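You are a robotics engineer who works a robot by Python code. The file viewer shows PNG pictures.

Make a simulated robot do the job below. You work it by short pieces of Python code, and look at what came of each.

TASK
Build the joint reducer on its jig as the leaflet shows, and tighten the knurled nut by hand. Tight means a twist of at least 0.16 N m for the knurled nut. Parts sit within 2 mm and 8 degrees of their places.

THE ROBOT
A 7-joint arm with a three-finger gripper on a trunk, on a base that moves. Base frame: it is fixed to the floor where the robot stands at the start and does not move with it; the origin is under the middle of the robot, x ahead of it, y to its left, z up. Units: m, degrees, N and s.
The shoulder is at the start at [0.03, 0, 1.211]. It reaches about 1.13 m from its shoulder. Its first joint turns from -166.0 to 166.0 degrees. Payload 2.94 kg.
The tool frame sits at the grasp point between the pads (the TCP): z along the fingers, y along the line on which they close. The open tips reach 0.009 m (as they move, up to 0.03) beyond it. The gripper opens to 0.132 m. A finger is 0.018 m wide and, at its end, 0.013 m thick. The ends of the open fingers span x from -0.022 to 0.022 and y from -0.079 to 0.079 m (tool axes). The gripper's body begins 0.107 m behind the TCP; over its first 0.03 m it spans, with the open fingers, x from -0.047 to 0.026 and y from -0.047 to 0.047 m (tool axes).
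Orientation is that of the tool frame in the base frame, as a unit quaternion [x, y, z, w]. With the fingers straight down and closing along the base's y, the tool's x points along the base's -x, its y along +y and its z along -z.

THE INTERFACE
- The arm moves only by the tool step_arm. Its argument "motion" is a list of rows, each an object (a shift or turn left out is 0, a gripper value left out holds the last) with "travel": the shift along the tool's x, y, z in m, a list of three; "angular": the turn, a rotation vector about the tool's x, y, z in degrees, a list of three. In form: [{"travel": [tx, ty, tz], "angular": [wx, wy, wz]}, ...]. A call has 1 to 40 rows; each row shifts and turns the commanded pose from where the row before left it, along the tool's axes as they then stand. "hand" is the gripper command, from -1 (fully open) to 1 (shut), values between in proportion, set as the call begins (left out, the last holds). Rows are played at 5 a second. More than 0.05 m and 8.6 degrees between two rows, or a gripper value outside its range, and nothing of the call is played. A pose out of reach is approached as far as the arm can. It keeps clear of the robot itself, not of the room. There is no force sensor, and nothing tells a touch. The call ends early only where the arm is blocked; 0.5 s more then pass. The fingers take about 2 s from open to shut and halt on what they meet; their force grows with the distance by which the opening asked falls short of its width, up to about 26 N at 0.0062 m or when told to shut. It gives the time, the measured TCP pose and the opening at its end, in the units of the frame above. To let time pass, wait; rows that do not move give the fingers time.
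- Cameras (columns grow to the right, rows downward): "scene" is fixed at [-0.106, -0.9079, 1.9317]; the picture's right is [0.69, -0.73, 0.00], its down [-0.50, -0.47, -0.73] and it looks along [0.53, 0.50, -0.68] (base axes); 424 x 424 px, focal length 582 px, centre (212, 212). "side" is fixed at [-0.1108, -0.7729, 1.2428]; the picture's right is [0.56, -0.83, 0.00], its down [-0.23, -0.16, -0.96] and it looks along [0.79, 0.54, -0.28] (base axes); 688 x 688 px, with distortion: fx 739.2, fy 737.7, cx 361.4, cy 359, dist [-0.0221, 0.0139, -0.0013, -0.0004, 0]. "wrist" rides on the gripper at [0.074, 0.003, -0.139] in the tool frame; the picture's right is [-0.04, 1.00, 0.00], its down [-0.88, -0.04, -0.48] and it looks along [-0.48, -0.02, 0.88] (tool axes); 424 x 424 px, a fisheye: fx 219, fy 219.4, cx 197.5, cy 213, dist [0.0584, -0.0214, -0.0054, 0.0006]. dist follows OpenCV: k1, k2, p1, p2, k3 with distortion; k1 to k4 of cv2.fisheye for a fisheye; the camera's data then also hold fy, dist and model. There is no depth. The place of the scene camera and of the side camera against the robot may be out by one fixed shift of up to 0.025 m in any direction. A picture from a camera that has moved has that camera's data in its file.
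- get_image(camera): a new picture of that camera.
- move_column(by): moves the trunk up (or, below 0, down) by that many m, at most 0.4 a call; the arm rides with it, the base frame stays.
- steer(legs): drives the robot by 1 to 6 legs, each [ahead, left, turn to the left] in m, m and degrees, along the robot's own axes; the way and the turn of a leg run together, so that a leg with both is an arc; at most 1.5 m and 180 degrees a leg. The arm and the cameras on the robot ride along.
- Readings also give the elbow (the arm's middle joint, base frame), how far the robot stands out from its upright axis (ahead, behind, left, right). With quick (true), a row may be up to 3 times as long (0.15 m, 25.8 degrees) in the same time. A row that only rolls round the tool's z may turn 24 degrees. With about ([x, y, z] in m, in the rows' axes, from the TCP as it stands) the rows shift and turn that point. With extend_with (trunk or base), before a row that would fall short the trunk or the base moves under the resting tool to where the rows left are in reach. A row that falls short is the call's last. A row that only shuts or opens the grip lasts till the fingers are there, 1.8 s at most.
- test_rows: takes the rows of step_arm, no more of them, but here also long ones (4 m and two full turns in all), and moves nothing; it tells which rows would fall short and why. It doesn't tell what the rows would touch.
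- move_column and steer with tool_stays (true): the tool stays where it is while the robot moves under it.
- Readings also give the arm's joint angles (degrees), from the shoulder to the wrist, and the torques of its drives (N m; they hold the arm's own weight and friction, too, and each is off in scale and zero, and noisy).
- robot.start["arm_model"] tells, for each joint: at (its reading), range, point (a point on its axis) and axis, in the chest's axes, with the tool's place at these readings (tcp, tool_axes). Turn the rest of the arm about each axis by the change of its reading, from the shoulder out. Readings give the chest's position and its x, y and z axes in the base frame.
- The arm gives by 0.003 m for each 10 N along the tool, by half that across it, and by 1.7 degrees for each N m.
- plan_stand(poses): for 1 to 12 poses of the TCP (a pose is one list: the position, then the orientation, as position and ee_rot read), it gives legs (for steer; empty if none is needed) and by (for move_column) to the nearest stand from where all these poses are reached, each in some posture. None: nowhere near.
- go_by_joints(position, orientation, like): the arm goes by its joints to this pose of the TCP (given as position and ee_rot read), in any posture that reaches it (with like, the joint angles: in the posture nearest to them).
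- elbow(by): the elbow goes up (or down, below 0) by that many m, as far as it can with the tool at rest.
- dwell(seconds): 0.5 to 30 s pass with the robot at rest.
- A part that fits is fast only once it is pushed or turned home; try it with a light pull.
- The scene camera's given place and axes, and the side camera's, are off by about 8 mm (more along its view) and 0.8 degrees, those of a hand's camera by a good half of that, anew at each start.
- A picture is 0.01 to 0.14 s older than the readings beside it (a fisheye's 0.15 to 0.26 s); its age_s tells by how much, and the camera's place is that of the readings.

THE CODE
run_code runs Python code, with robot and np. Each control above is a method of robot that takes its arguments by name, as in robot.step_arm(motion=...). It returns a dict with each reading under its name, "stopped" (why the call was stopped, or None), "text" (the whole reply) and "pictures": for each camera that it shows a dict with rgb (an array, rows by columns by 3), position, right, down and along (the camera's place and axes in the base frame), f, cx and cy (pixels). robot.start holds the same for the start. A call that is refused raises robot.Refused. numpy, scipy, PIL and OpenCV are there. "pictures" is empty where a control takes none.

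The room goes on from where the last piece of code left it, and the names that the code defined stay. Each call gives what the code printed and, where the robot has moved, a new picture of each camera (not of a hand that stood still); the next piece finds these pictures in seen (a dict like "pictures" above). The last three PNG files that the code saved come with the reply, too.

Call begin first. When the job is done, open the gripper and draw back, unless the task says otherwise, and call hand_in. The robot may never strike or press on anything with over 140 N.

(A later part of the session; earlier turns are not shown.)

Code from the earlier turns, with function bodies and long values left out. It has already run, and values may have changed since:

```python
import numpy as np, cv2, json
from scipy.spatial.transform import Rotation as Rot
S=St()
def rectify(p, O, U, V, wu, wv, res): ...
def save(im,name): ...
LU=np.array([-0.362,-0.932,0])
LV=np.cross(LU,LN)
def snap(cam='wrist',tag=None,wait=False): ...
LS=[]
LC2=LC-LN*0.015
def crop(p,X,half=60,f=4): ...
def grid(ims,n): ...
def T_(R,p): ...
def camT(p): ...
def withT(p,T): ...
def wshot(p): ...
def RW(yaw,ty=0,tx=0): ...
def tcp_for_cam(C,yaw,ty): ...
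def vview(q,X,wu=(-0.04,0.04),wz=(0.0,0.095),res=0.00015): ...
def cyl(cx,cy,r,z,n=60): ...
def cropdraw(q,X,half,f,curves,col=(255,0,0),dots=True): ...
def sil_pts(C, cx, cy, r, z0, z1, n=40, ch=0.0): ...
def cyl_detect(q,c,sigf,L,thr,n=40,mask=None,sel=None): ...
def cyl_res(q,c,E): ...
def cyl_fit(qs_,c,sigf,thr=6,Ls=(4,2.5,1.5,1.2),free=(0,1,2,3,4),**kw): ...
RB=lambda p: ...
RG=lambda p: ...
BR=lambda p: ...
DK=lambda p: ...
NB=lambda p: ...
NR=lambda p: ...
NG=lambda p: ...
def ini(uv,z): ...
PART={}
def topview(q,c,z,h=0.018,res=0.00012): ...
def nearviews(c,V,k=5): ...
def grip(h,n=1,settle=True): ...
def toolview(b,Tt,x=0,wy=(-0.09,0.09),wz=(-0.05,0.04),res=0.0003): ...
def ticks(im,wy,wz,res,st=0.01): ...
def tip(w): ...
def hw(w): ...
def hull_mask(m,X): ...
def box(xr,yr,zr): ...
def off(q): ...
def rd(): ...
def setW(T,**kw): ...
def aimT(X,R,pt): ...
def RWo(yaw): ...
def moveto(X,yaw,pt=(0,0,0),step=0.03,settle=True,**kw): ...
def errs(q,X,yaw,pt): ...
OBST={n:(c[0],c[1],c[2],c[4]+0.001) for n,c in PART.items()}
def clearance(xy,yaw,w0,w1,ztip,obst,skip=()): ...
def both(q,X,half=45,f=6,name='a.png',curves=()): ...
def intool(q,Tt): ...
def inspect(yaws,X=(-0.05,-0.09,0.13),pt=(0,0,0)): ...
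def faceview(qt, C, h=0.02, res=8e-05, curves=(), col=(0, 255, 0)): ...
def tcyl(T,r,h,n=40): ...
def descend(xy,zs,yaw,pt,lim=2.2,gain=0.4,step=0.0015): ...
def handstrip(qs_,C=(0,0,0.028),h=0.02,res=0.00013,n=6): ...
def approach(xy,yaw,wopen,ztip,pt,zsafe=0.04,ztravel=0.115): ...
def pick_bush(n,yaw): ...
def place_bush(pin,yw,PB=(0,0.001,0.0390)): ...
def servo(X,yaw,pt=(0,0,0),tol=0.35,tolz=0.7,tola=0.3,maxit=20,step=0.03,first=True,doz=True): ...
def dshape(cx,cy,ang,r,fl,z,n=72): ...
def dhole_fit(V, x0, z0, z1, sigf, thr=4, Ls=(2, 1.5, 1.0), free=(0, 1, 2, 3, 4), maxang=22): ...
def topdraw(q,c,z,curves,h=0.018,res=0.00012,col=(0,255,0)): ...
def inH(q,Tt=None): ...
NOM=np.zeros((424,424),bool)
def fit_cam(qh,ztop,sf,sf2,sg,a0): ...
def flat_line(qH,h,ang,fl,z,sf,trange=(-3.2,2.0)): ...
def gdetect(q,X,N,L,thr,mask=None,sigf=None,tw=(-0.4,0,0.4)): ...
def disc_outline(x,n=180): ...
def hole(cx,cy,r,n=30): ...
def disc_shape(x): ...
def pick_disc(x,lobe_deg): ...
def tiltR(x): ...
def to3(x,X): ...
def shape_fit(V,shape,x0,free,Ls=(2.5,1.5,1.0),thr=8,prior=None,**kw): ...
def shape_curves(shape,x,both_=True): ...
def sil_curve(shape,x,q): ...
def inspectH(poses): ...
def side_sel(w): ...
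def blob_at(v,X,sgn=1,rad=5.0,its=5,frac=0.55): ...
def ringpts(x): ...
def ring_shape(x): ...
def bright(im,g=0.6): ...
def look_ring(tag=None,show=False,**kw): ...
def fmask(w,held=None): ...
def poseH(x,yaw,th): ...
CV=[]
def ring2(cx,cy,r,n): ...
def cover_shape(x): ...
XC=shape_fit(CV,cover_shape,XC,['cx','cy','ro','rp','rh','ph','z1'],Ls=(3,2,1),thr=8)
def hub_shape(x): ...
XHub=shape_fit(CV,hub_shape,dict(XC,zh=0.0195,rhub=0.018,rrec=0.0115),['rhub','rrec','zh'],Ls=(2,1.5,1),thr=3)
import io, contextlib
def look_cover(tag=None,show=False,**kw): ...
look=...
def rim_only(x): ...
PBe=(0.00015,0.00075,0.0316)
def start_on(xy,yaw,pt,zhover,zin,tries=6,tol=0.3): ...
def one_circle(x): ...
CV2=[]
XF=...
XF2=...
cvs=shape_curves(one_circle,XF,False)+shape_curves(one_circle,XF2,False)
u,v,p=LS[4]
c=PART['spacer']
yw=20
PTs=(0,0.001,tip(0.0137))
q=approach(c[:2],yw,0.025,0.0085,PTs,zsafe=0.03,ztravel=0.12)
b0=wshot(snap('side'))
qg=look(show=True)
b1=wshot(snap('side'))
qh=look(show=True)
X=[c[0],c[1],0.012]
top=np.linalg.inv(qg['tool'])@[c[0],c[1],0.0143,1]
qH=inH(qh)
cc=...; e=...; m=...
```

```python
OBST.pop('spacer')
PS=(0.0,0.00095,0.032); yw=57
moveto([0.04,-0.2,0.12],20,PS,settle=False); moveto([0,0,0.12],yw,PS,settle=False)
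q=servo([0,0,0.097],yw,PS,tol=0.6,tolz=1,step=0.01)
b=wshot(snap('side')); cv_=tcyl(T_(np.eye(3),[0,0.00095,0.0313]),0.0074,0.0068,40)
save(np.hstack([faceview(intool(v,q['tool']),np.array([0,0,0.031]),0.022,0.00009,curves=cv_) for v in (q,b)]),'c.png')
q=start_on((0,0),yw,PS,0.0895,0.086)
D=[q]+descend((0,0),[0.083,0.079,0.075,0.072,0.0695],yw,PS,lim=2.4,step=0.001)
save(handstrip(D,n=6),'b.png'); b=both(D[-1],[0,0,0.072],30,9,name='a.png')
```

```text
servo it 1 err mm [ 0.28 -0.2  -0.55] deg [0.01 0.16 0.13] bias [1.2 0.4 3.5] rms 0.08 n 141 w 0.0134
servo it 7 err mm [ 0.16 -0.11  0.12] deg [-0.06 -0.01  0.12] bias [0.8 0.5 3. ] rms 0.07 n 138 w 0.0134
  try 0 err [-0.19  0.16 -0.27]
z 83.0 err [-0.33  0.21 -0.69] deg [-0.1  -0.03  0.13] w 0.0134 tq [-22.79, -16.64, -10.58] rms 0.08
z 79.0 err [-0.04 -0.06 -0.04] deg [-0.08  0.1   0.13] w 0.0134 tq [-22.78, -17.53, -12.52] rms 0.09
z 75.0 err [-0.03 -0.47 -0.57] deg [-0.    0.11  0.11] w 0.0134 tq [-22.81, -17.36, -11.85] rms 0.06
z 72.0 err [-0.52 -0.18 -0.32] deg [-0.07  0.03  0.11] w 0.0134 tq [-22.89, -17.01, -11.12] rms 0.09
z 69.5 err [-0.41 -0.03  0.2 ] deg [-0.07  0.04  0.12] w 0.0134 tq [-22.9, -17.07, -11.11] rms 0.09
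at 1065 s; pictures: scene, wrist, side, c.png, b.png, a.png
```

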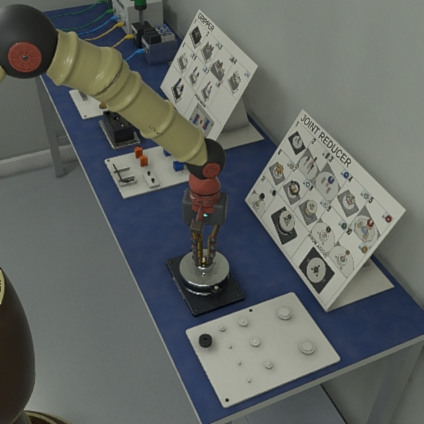

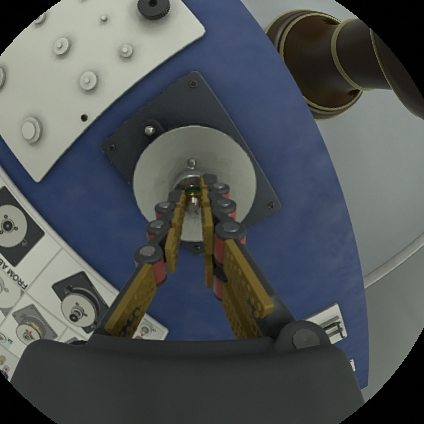

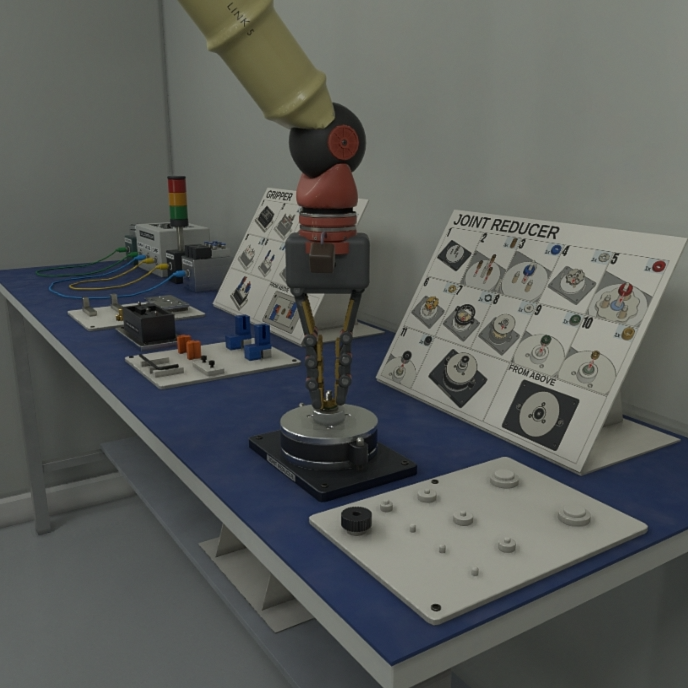

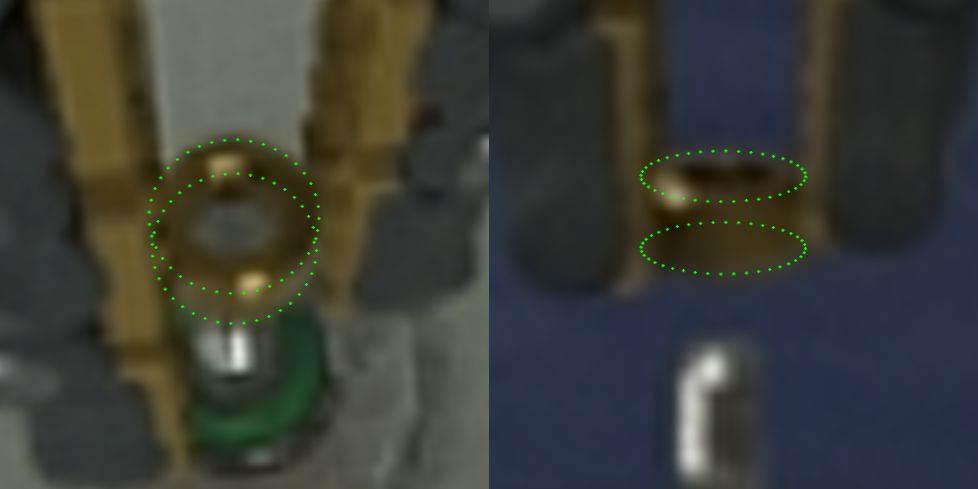

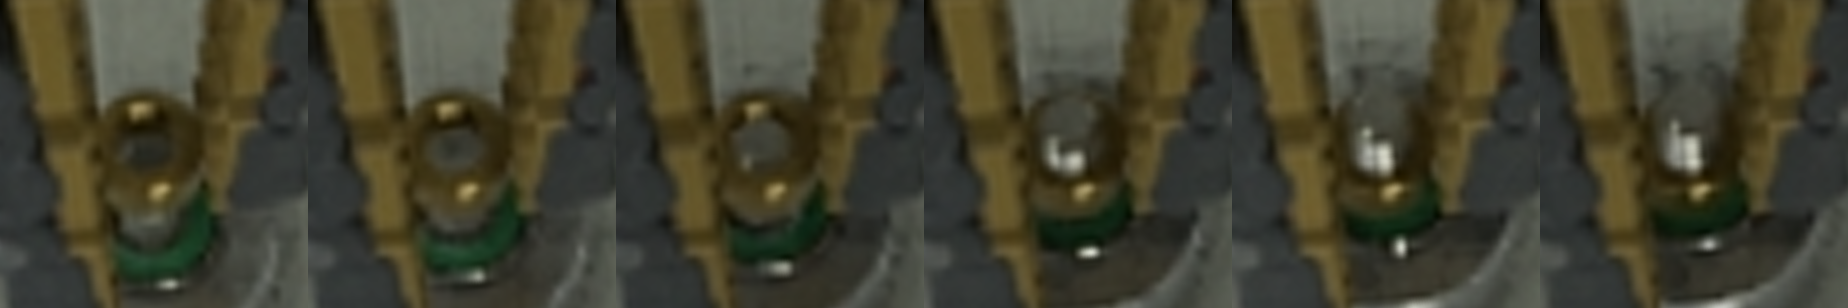

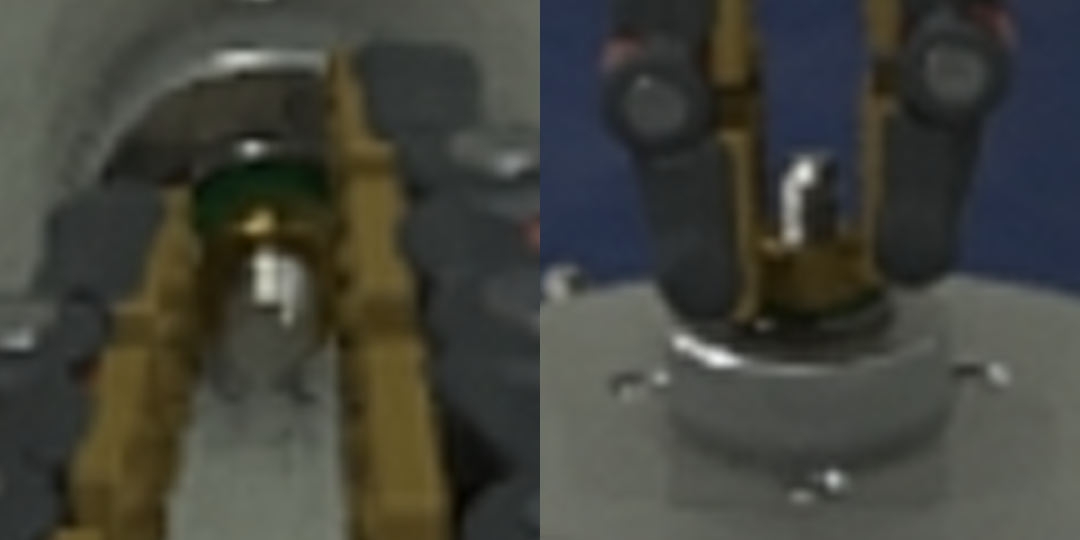

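```python
D=descend((0,0),[0.0675,0.066,0.0648],yw,PS,lim=2.8,step=0.001)
print(grip(hw(0.024))); S.held=None
moveto([0,0,0.085],yw,PS,step=0.004,settle=False); moveto([0,0,0.12],yw,PS,settle=False); grip(-1)
CU2=[]
for yaw in (0,40):
    d=np.array([np.cos(np.radians(yaw)),np.sin(np.radians(yaw)),0])
    X=tcp_for_cam(-0.06*d+[0,0,0.135],yaw,-38); Rv=RW(yaw,-38)
    moveto(X+[0,0,0.06],Rv,settle=False); moveto(X,Rv,step=0.015); v=look(show=True); CU2.append(v); moveto(X+[0,0,0.06],Rv,settle=False)
moveto([0,-0.03,0.16],0)
b=wshot(snap('side'))
save(grid([ticks(vview(v,[0,0,0],(-0.022,0.022),(0.045,0.095),0.00008),(-0.022,0.022),(-0.095,-0.045),0.00008,0.005) for v in CU2+[b]],3),'a.png'); print(S.last['joint angles'])
```

```text
z 67.5 err [-0.02 -0.02  1.37] deg [-0.11  0.14  0.11] w 0.0134 tq [-20.73, -16.05, -11.27] rms 0.07
z 66.0 err [-0.08 -0.07  2.81] deg [-0.15  0.15  0.11] w 0.0134 tq [-20.03, -15.56, -11.01] rms 0.09
LAG
0.0234
tool mm [85.88 -7.76 72.33] -cmd [-0.57  0.28 -3.48] rot [-0.31 -0.01 -0.05] rms 0.12 n 59 w 0.1315
tool mm [70.25 48.44 72.16] -cmd [-1.95 -0.28 -3.65] rot [-0.11  0.04 -0.2 ] rms 0.10 n 29 w 0.1315
[29.0, 7.0, 51.7, 70.3, 0.2, 51.0, -8.7]
at 1087 s; pictures: scene, wrist, side, a.png
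```

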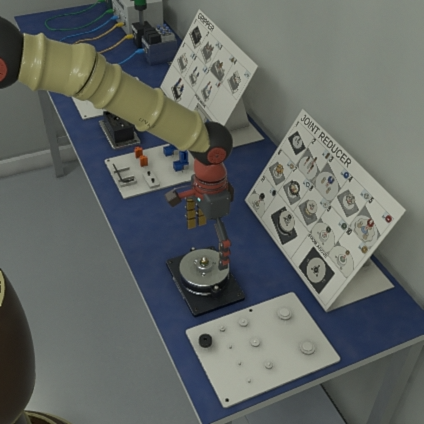

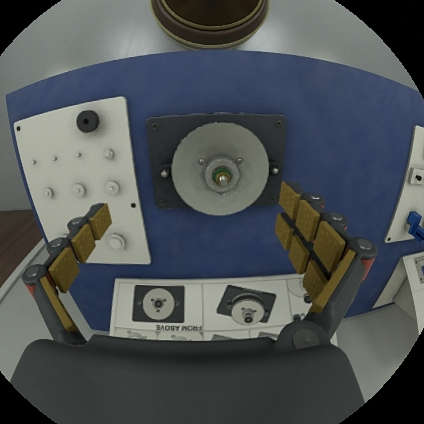

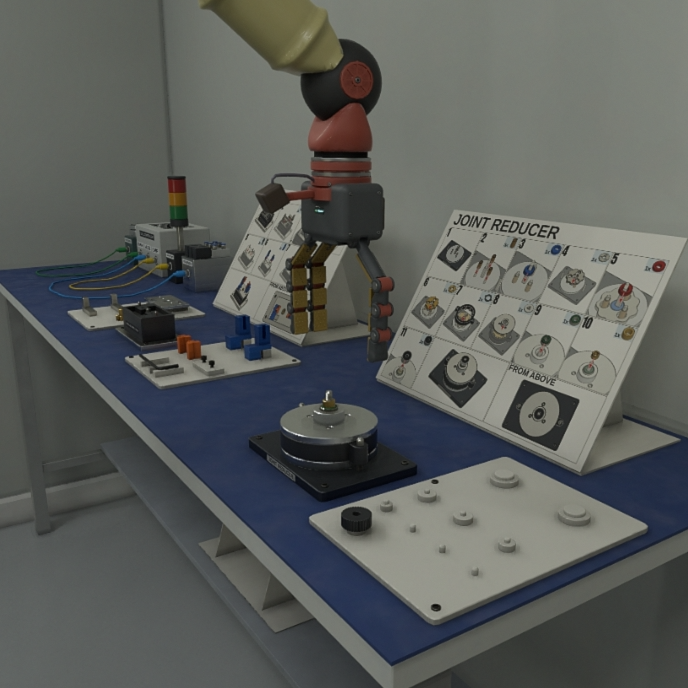

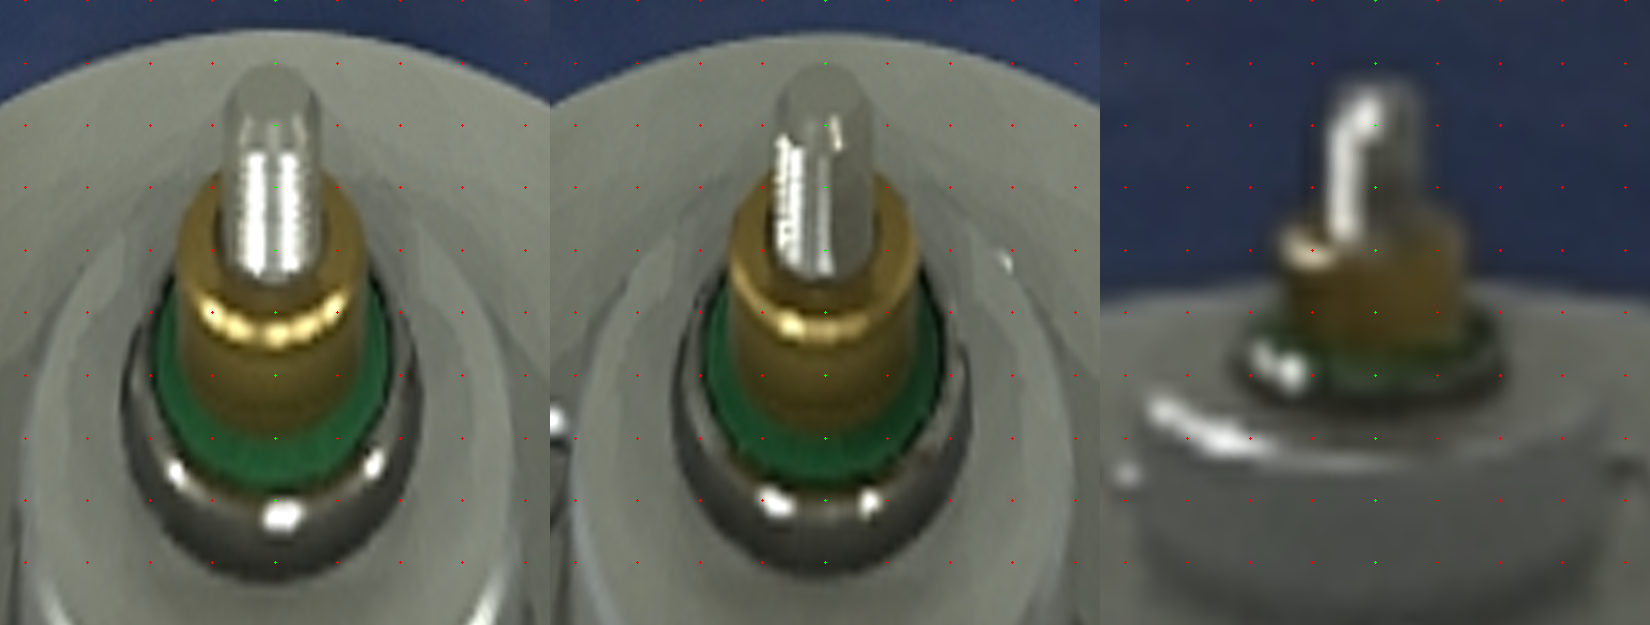

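```python
c=PART['nut']; yw=0; print(clearance(c,yw,0.028,0.04,0.014,OBST,('nut',)))
PTn=(0,0.0006,tip(0.029))
q=approach(c[:2],yw,0.04,0.0148,PTn,zsafe=0.04,ztravel=0.12); b0=wshot(snap('side'))
print(grip(hw(0.033)),grip(hw(0.027)),grip(hw(0.020))); S.held=(0,0,0.016,0.019,0.034)
qg=look(show=True); b1=wshot(snap('side'))
moveto([c[0],c[1],0.03],yw,PTn,step=0.003,settle=False); moveto([c[0],c[1],0.06],yw,PTn,settle=False); moveto([0.06,-0.235,0.06],0,PTn)
qh=look(show=True)
X=[c[0],c[1],0.02]; save(grid([crop(v,X,35,6) for v in (q,qg,b0,b1)],4),'b.png')
top=np.linalg.inv(qg['tool'])@[c[0],c[1],0.025,1]; print(top)
qH=inH(qh); cc,e,m=cyl_fit([qH],[0,0.0006,0.01476,-top[2]-0.0115,-top[2]-0.00045],DK,thr=8,free=(0,1,2),mask=NOM,sel=lambda X,N,f:np.abs(N[:,1])<0.75,n=120,Ls=(2,1.5,1)); print(cc*1000,e,m)
save(bright(topdraw(qH,cc,cc[4],[cyl(cc[0],cc[1],r_,z) for r_,z in ((cc[2],cc[3]),(cc[2],cc[4]),(0.0043,cc[4]))],0.022,0.00006)),'a.png')
```

```text
(np.float64(21.3), 'pd1')
servo it 1 err mm [-0.35 -0.06 -0.42] deg [ 0.09  0.06 -0.09] bias [ 1.6 -0.3  3.4] rms 0.10 n 75 w 0.0401
servo it 2 err mm [-0.23  0.03  0.01] deg [ 0.05  0.11 -0.11] bias [2.1 0.7 4.4] rms 0.06 n 49 w 0.0401
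0.0333 0.0291 0.0286
tool mm [ -71.89 -170.7    45.07] -cmd [-1.98 -0.79 -4.06] rot [-0.04 -0.09 -0.03] rms 0.07 n 53 w 0.0286
tool mm [  60.23 -236.65   88.02] -cmd [-1.97 -1.77 -6.31] rot [ 0.05 -0.04 -0.12] rms 0.12 n 168 w 0.0286
[0.0002 0.0007 0.0201 1.    ]
[  0.413    0.9333  14.62   -31.5669 -20.5169] 0.1935023042107198 66
at 1109 s; pictures: scene, wrist, side, b.png, a.png
```

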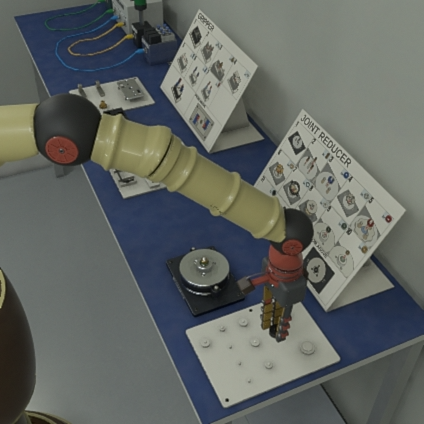

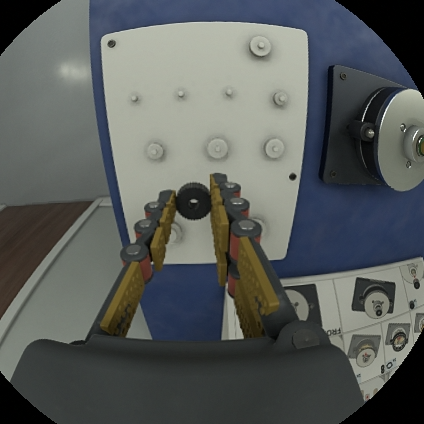

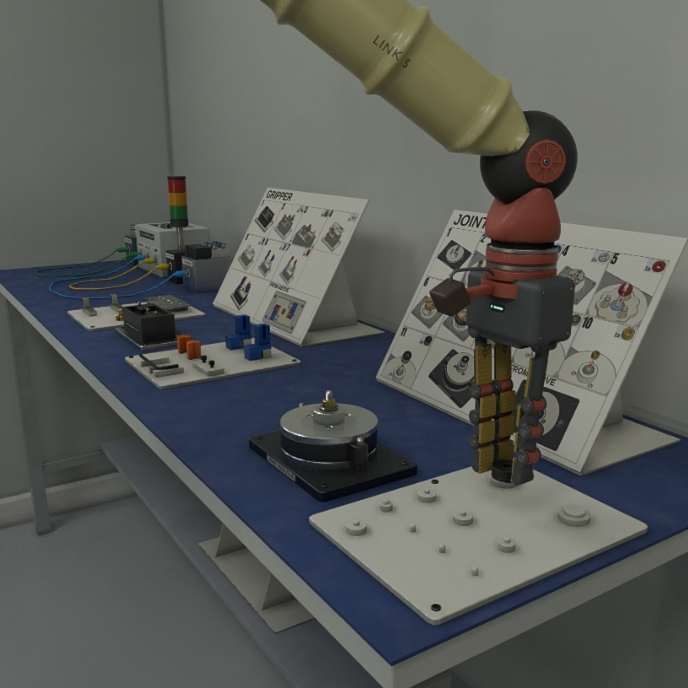

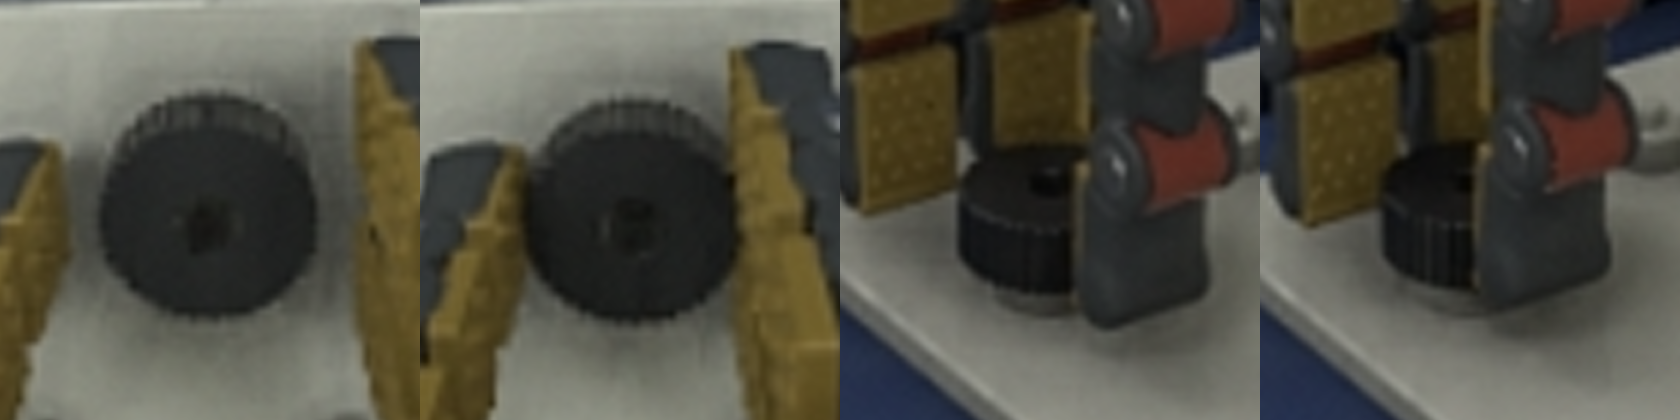

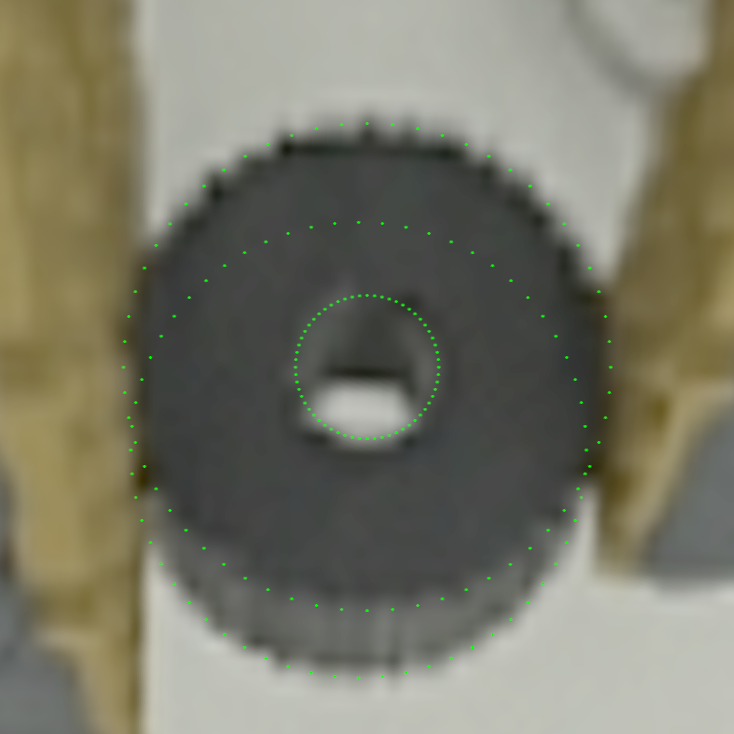

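```python
PN=np.array([-0.0003,0.00085,0.0321])
moveto([0.06,-0.235,0.125],0,PN)
moveto([0,0,0.125],57,PN)
q=servo([0,0,0.105],57,PN,tol=0.6,tolz=0.8)
T=q['tool']@T_(np.eye(3),PN)
b=both(q,[0,0,0.098],45,7,'a.png',tcyl(T,0.01475,0.012,40))
save(np.hstack([crop(q,[0,0,0.098],45,7),crop(b,[0,0,0.098],45,7)]),'b.png')
print(S.last['joint angles'],S.last['joint torques'])
```

```text
servo it 4 err mm [-0.22 -0.08  0.36] deg [0.09 0.13 0.17] bias [2.3 0.7 3.3] rms 0.09 n 150 w 0.0286
[26.1, 10.1, 49.0, 73.2, 0.2, 47.7, -63.2] [2.72, -21.74, -18.33, -12.59, 0.24, 0.13, -0.1]
at 1121 s; pictures: scene, wrist, side, a.png, b.png
```

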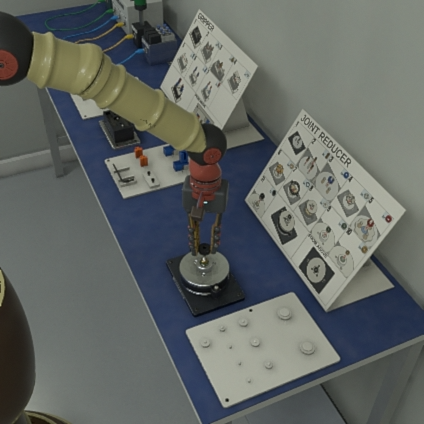

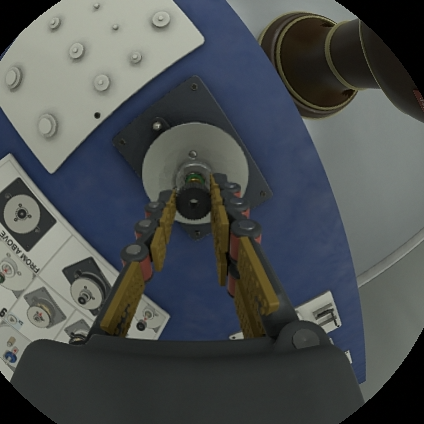

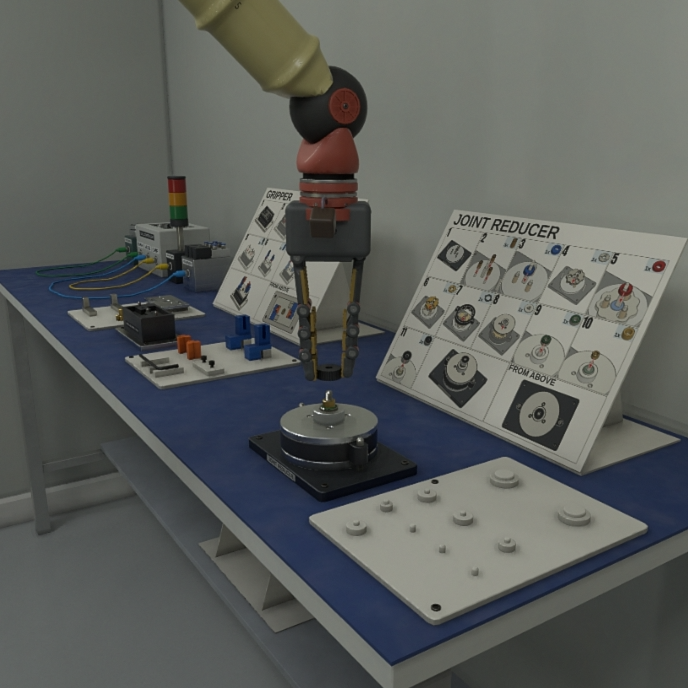

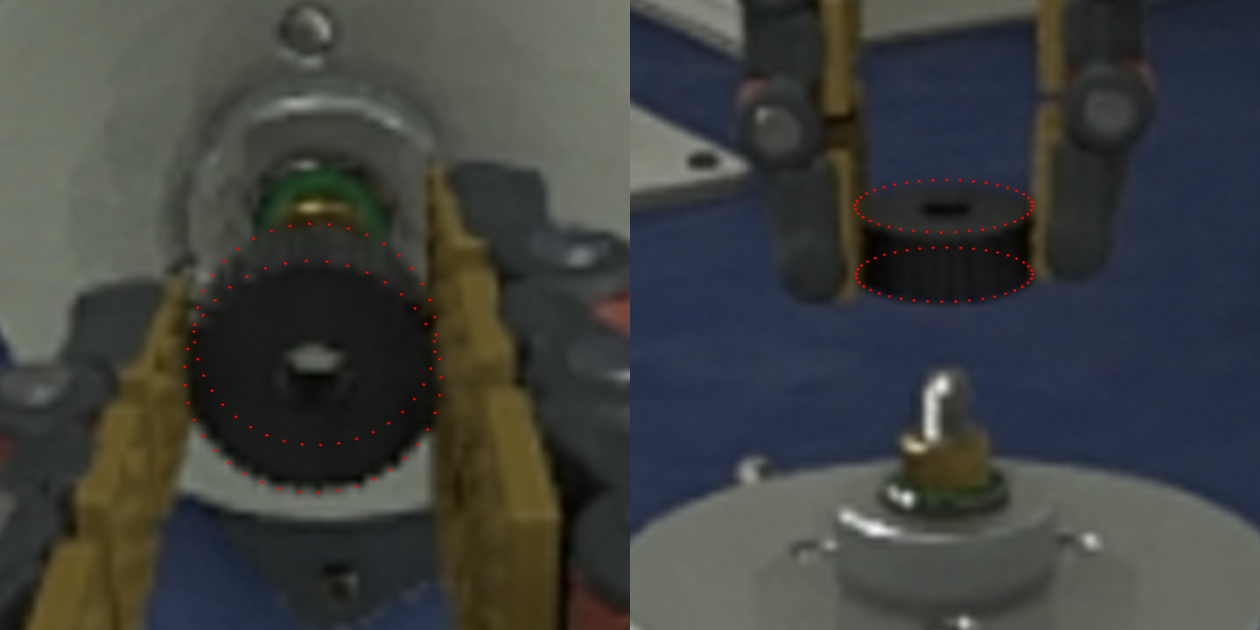

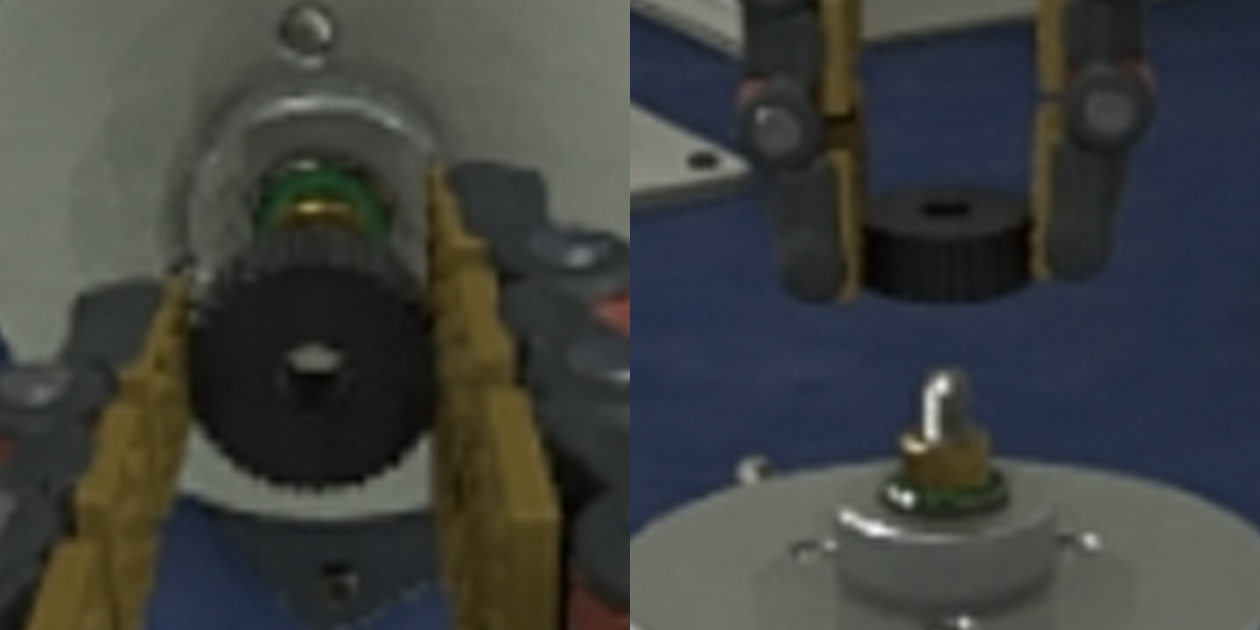

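```python
PN=np.array([-0.0003,0.0007,0.0321])
moveto([0,0,0.105],145,PN)
q=servo([0,0,0.092],145,PN,tol=0.5,tolz=0.6,step=0.005)
print(S.last['joint angles'],S.last['joint torques'])
q=servo([0,0,0.0895],145,PN,tol=0.3,tolz=0.5,step=0.002)
T=q['tool']@T_(np.eye(3),PN)
b=both(q,[0,0,0.088],40,7,'a.png',tcyl(T,0.01475,0.012,40))
print(S.last['joint angles'],S.last['joint torques'])
```

```text
servo it 2 err mm [-0.42 -0.24  0.19] deg [ 0.02 -0.08 -0.1 ] bias [1.9 1.1 2. ] rms 0.10 n 116 w 0.0286
[26.0, 11.2, 48.6, 74.1, 0.1, 45.7, -150.8] [2.85, -21.75, -18.13, -12.65, 0.2, 0.09, -0.16]
servo it 2 err mm [ 0.03 -0.13 -0.5 ] deg [ 0.03 -0.11 -0.1 ] bias [ 2.8 -0.4  2.1] rms 0.09 n 119 w 0.0286
[26.0, 11.5, 48.6, 74.0, 0.1, 45.4, -150.8] [2.86, -22.0, -18.15, -12.43, 0.22, 0.09, -0.15]
at 1130 s; pictures: scene, wrist, side, a.png
```

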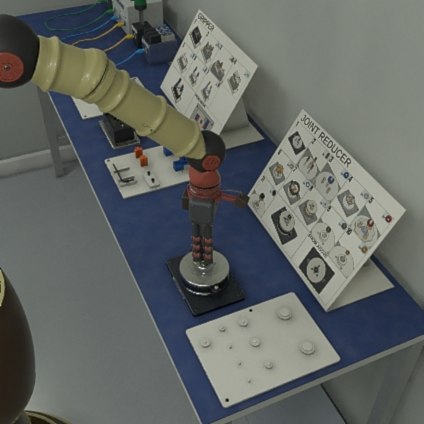

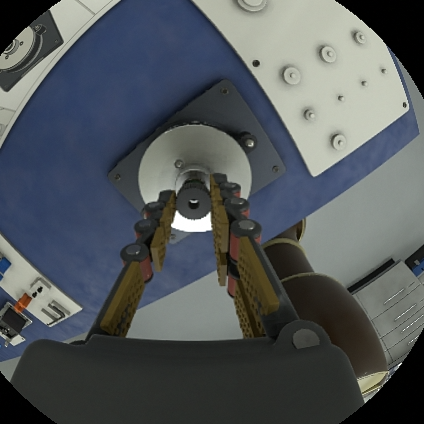

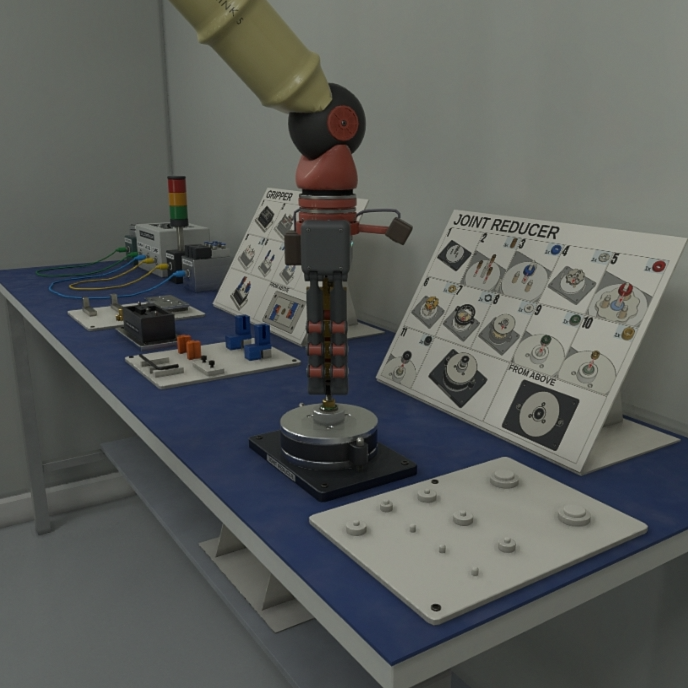

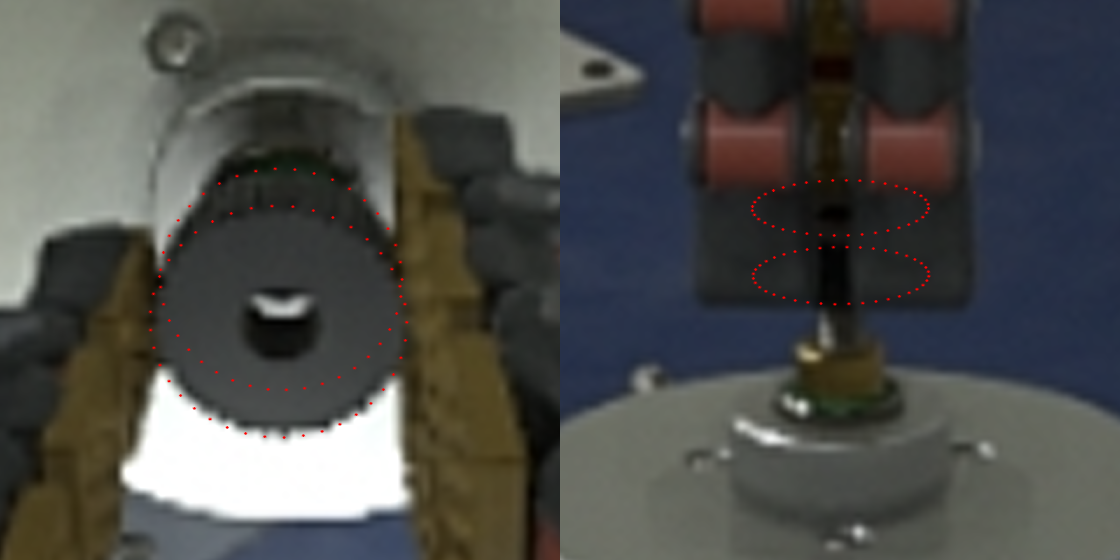

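```python
out=descend((0,0),[0.0875,0.0865,0.0855,0.0845,0.0835,0.0825],145,PN,lim=1.6,gain=0.3,step=0.001)
q=out[-1]
T=q['tool']@T_(np.eye(3),PN)
b=both(q,[0,0,0.088],40,7,'a.png',tcyl(T,0.01475,0.012,40))
print(S.last['joint angles'],S.last['joint torques'])
```

```text
z 87.5 err [ 0.23 -0.03  0.29] deg [ 0.03 -0.09 -0.1 ] w 0.0286 tq [-21.82, -18.26, -12.49] rms 0.07
z 86.5 err [-0.04 -0.66  0.25] deg [ 0.04 -0.09 -0.1 ] w 0.0286 tq [-21.79, -18.13, -12.42] rms 0.08
z 85.5 err [ 1.06  0.02 -0.46] deg [ 0.02  0.01 -0.11] w 0.0286 tq [-22.07, -18.58, -13.28] rms 0.09
z 84.5 err [-0.14 -0.2  -0.24] deg [-0.   -0.1  -0.07] w 0.0286 tq [-21.65, -18.2, -12.52] rms 0.09
z 83.5 err [ 0.21  0.04 -0.4 ] deg [-0.04 -0.13 -0.07] w 0.0286 tq [-21.73, -17.37, -10.75] rms 0.10
z 82.5 err [0.16 0.05 0.64] deg [-0.   -0.1  -0.07] w 0.0286 tq [-20.46, -17.04, -11.26] rms 0.08
[26.1, 12.0, 48.8, 73.9, 0.2, 44.9, -150.9] [3.92, -20.46, -17.04, -11.26, -0.44, 0.3, -0.16]
at 1138 s; pictures: scene, wrist, side, a.png
```

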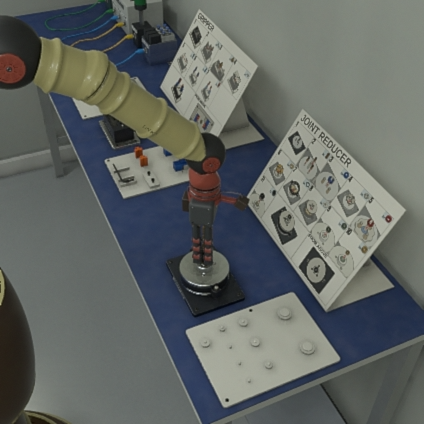

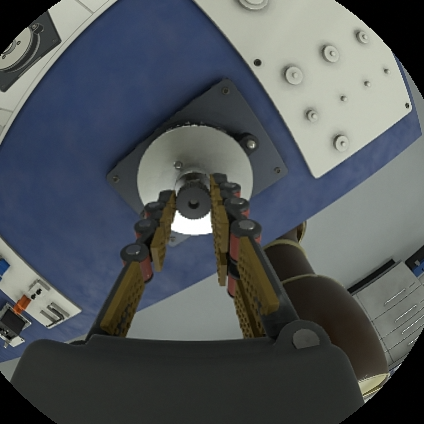

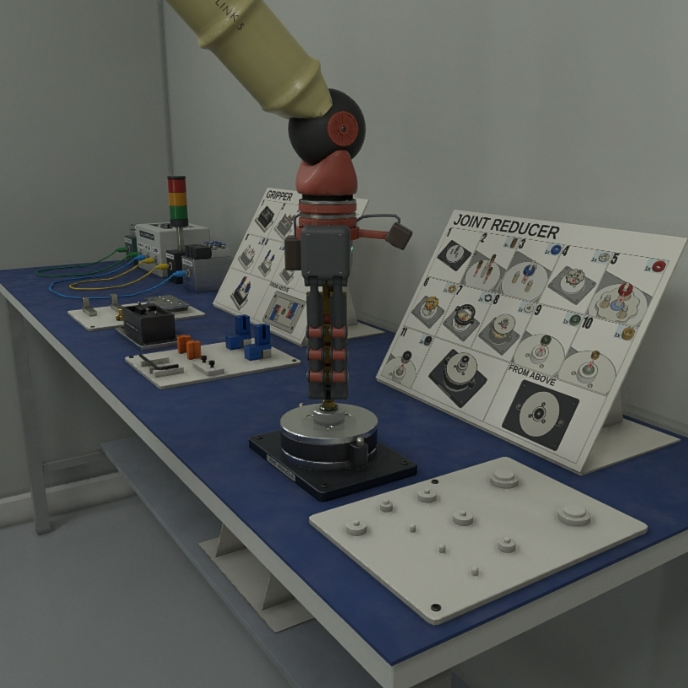

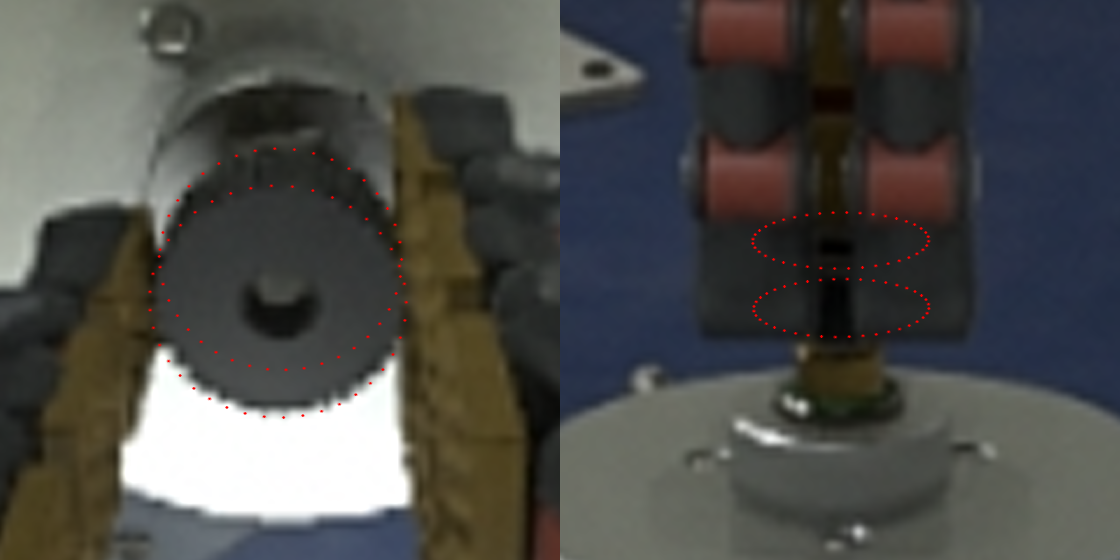

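```python
out=descend((0,0),[0.0815,0.0805],145,PN,lim=1.4,gain=0.0,step=0.001)
q=out[-1]
T=q['tool']@T_(np.eye(3),PN)
b=both(q,[0,0,0.088],40,7,'a.png',tcyl(T,0.01475,0.012,40))
print(S.last['joint angles'],S.last['joint torques'])
```

```text
z 81.5 err [0.14 0.08 1.69] deg [-0.02 -0.06 -0.06] w 0.0286 tq [-19.44, -16.49, -11.25] rms 0.08
LAG
[26.0, 12.2, 48.7, 73.8, 0.1, 45.0, -150.8] [2.96, -19.44, -16.49, -11.25, 0.1, -0.14, -0.08]
at 1139 s; pictures: scene, wrist, side, a.png
```

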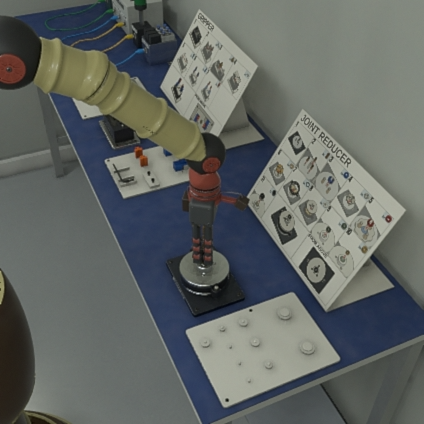

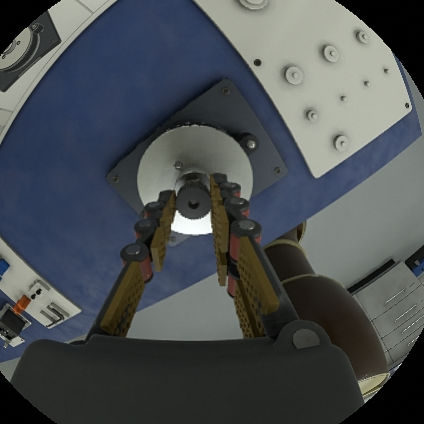

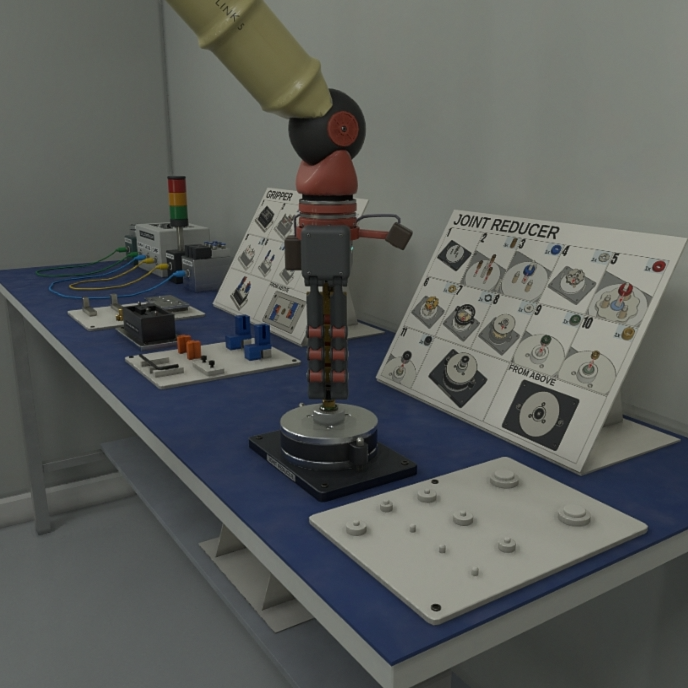

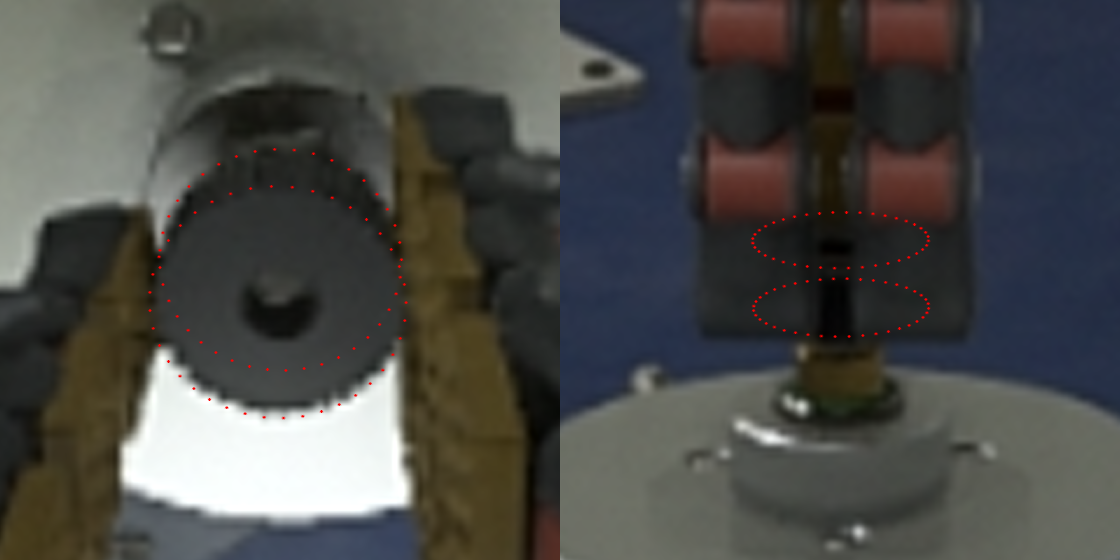

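```python
LOG=[]
def yawW(T):
    # W yaw of the tool, matched against RWo
    a=Rot.from_matrix(T[:3,:3]@RWo(0).T).as_rotvec()
    return np.degrees(a[2])
def stroke(y0,y1,dy=24,push=0.0012,z0=None,pt=None,tqlim=0.45,verbose=True):
    pt=PN if pt is None else pt
    n=int(np.ceil(abs(y1-y0)/dy-1e-9)); ys=np.linspace(y0,y1,n+1)[1:]
    q=look(); z=(q['tool']@np.r_[pt,1])[2]
    for y in ys:
        X=[0,0,z-push]; moveto(X,y,pt,step=0.002); q=look(); e,a=errs(q,X,y,pt)
        z=(q['tool']@np.r_[pt,1])[2]; tq=S.last['joint torques']
        LOG.append((y,z,*e[:2],*a,tq[6],tq[1],q['id']))
        if verbose: print('yaw %.0f z %.2f'%(y,z*1000),'lat',np.round(-e[:2]*1000,2),'deg',np.round(-np.degrees(a),2),'w',q['w'],'tq',tq[1:],'rms %.2f'%q['rms'])
        if abs(tq[6]+0.12)>tqlim or np.hypot(*e[:2])>0.0015 or np.degrees(np.linalg.norm(a))>1.5: print('CHECK'); break
    return q,y
q,y=stroke(145,49)
T=q['tool']@T_(np.eye(3),PN)
b=both(q,[0,0,0.085],40,7,'a.png',tcyl(T,0.01475,0.012,40))
```

```text
yaw 121 z 83.17 lat [ 0.22 -0.13] deg [-0.08 -0.09  0.32] w 0.0286 tq [-19.61, -15.99, -9.98, 0.39, 0.36, -0.06] rms 0.09
yaw 97 z 83.29 lat [ 0.05 -0.3 ] deg [ 0.07 -0.16  0.39] w 0.0286 tq [-20.63, -16.69, -10.77, -0.38, 0.2, -0.13] rms 0.10
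yaw 73 z 83.03 lat [-0.03 -0.32] deg [ 0.11 -0.18  0.26] w 0.0286 tq [-20.81, -16.82, -10.89, -0.4, 0.21, -0.14] rms 0.08
yaw 49 z 82.67 lat [-0.11 -0.2 ] deg [ 0.04 -0.27  0.18] w 0.0286 tq [-19.67, -16.28, -10.61, -0.28, 0.1, -0.14] rms 0.07
at 1145 s; pictures: scene, wrist, side, a.png
```

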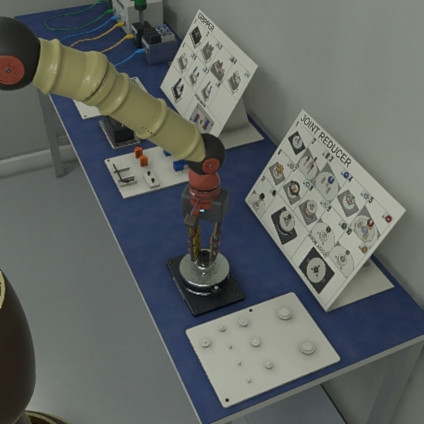

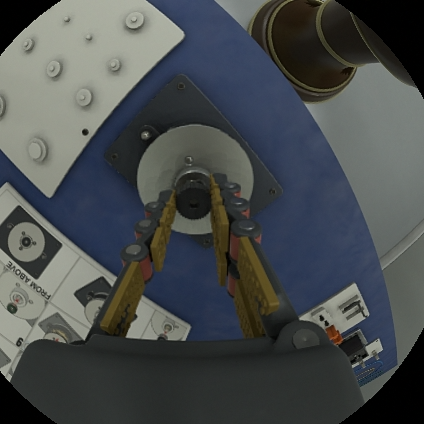

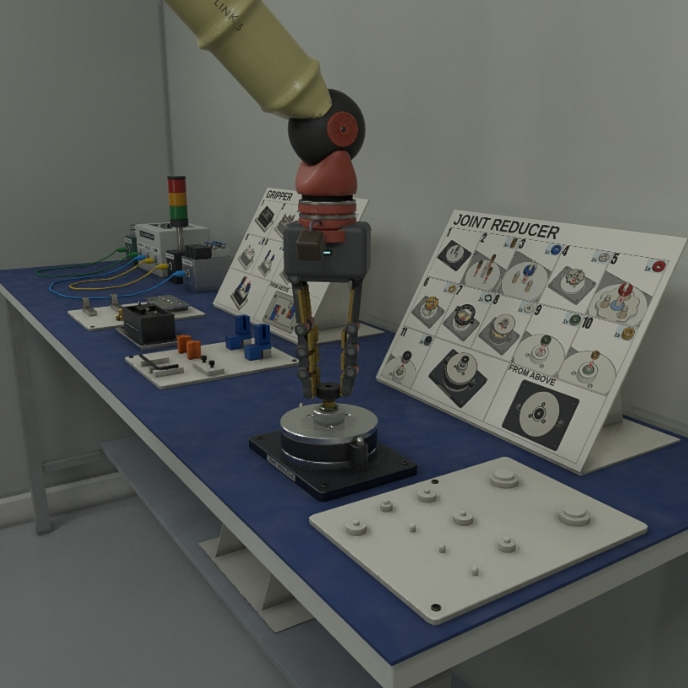

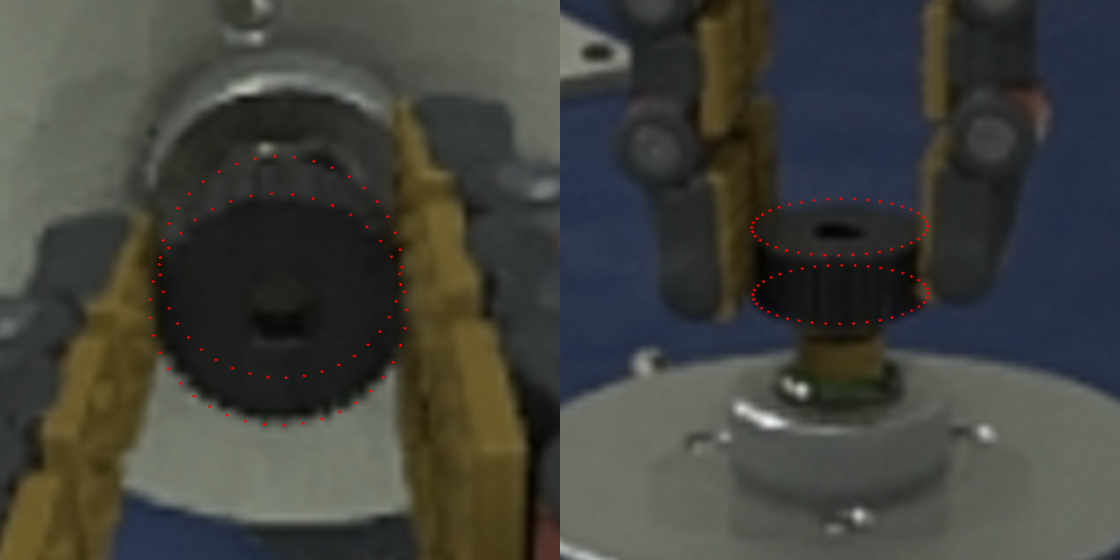

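```python
q,y=stroke(49,-119)
T=q['tool']@T_(np.eye(3),PN)
b=both(q,[0,0,0.085],40,7,'a.png',tcyl(T,0.01475,0.012,40))
print(S.last['joint angles'])
```

```text
yaw 25 z 82.58 lat [-0.19 -0.01] deg [-0.04 -0.26  0.18] w 0.0286 tq [-20.69, -17.1, -11.82, -1.2, -0.07, -0.06] rms 0.07
yaw 1 z 82.34 lat [-0.18  0.15] deg [-0.12 -0.13  0.2 ] w 0.0286 tq [-20.48, -17.15, -11.93, -1.29, -0.07, -0.08] rms 0.09
yaw -23 z 82.64 lat [-0.47 -0.02] deg [ 0.07 -0.29  0.19] w 0.0286 tq [-19.63, -16.03, -10.25, -1.0, 0.33, -0.11] rms 0.08
yaw -47 z 82.50 lat [-0.48  0.13] deg [ 0.09 -0.19  0.26] w 0.0286 tq [-20.36, -16.76, -11.24, -0.59, 0.25, -0.06] rms 0.07
yaw -71 z 82.35 lat [-0.29  0.28] deg [ 0.35 -0.1   0.26] w 0.0286 tq [-20.43, -16.55, -10.55, -0.98, 0.46, -0.14] rms 0.10
yaw -95 z 82.23 lat [-0.18  0.38] deg [ 0.02 -0.1   0.35] w 0.0286 tq [-20.47, -16.22, -9.72, -0.52, 0.78, -0.09] rms 0.11
yaw -119 z 82.26 lat [-0.17  0.19] deg [ 0.3  -0.33  0.2 ] w 0.0286 tq [-20.42, -16.41, -10.06, -0.31, 0.88, -0.13] rms 0.10
[26.1, 12.3, 45.9, 76.4, 0.6, 44.9, 112.5]
at 1155 s; pictures: scene, wrist, side, a.png
```

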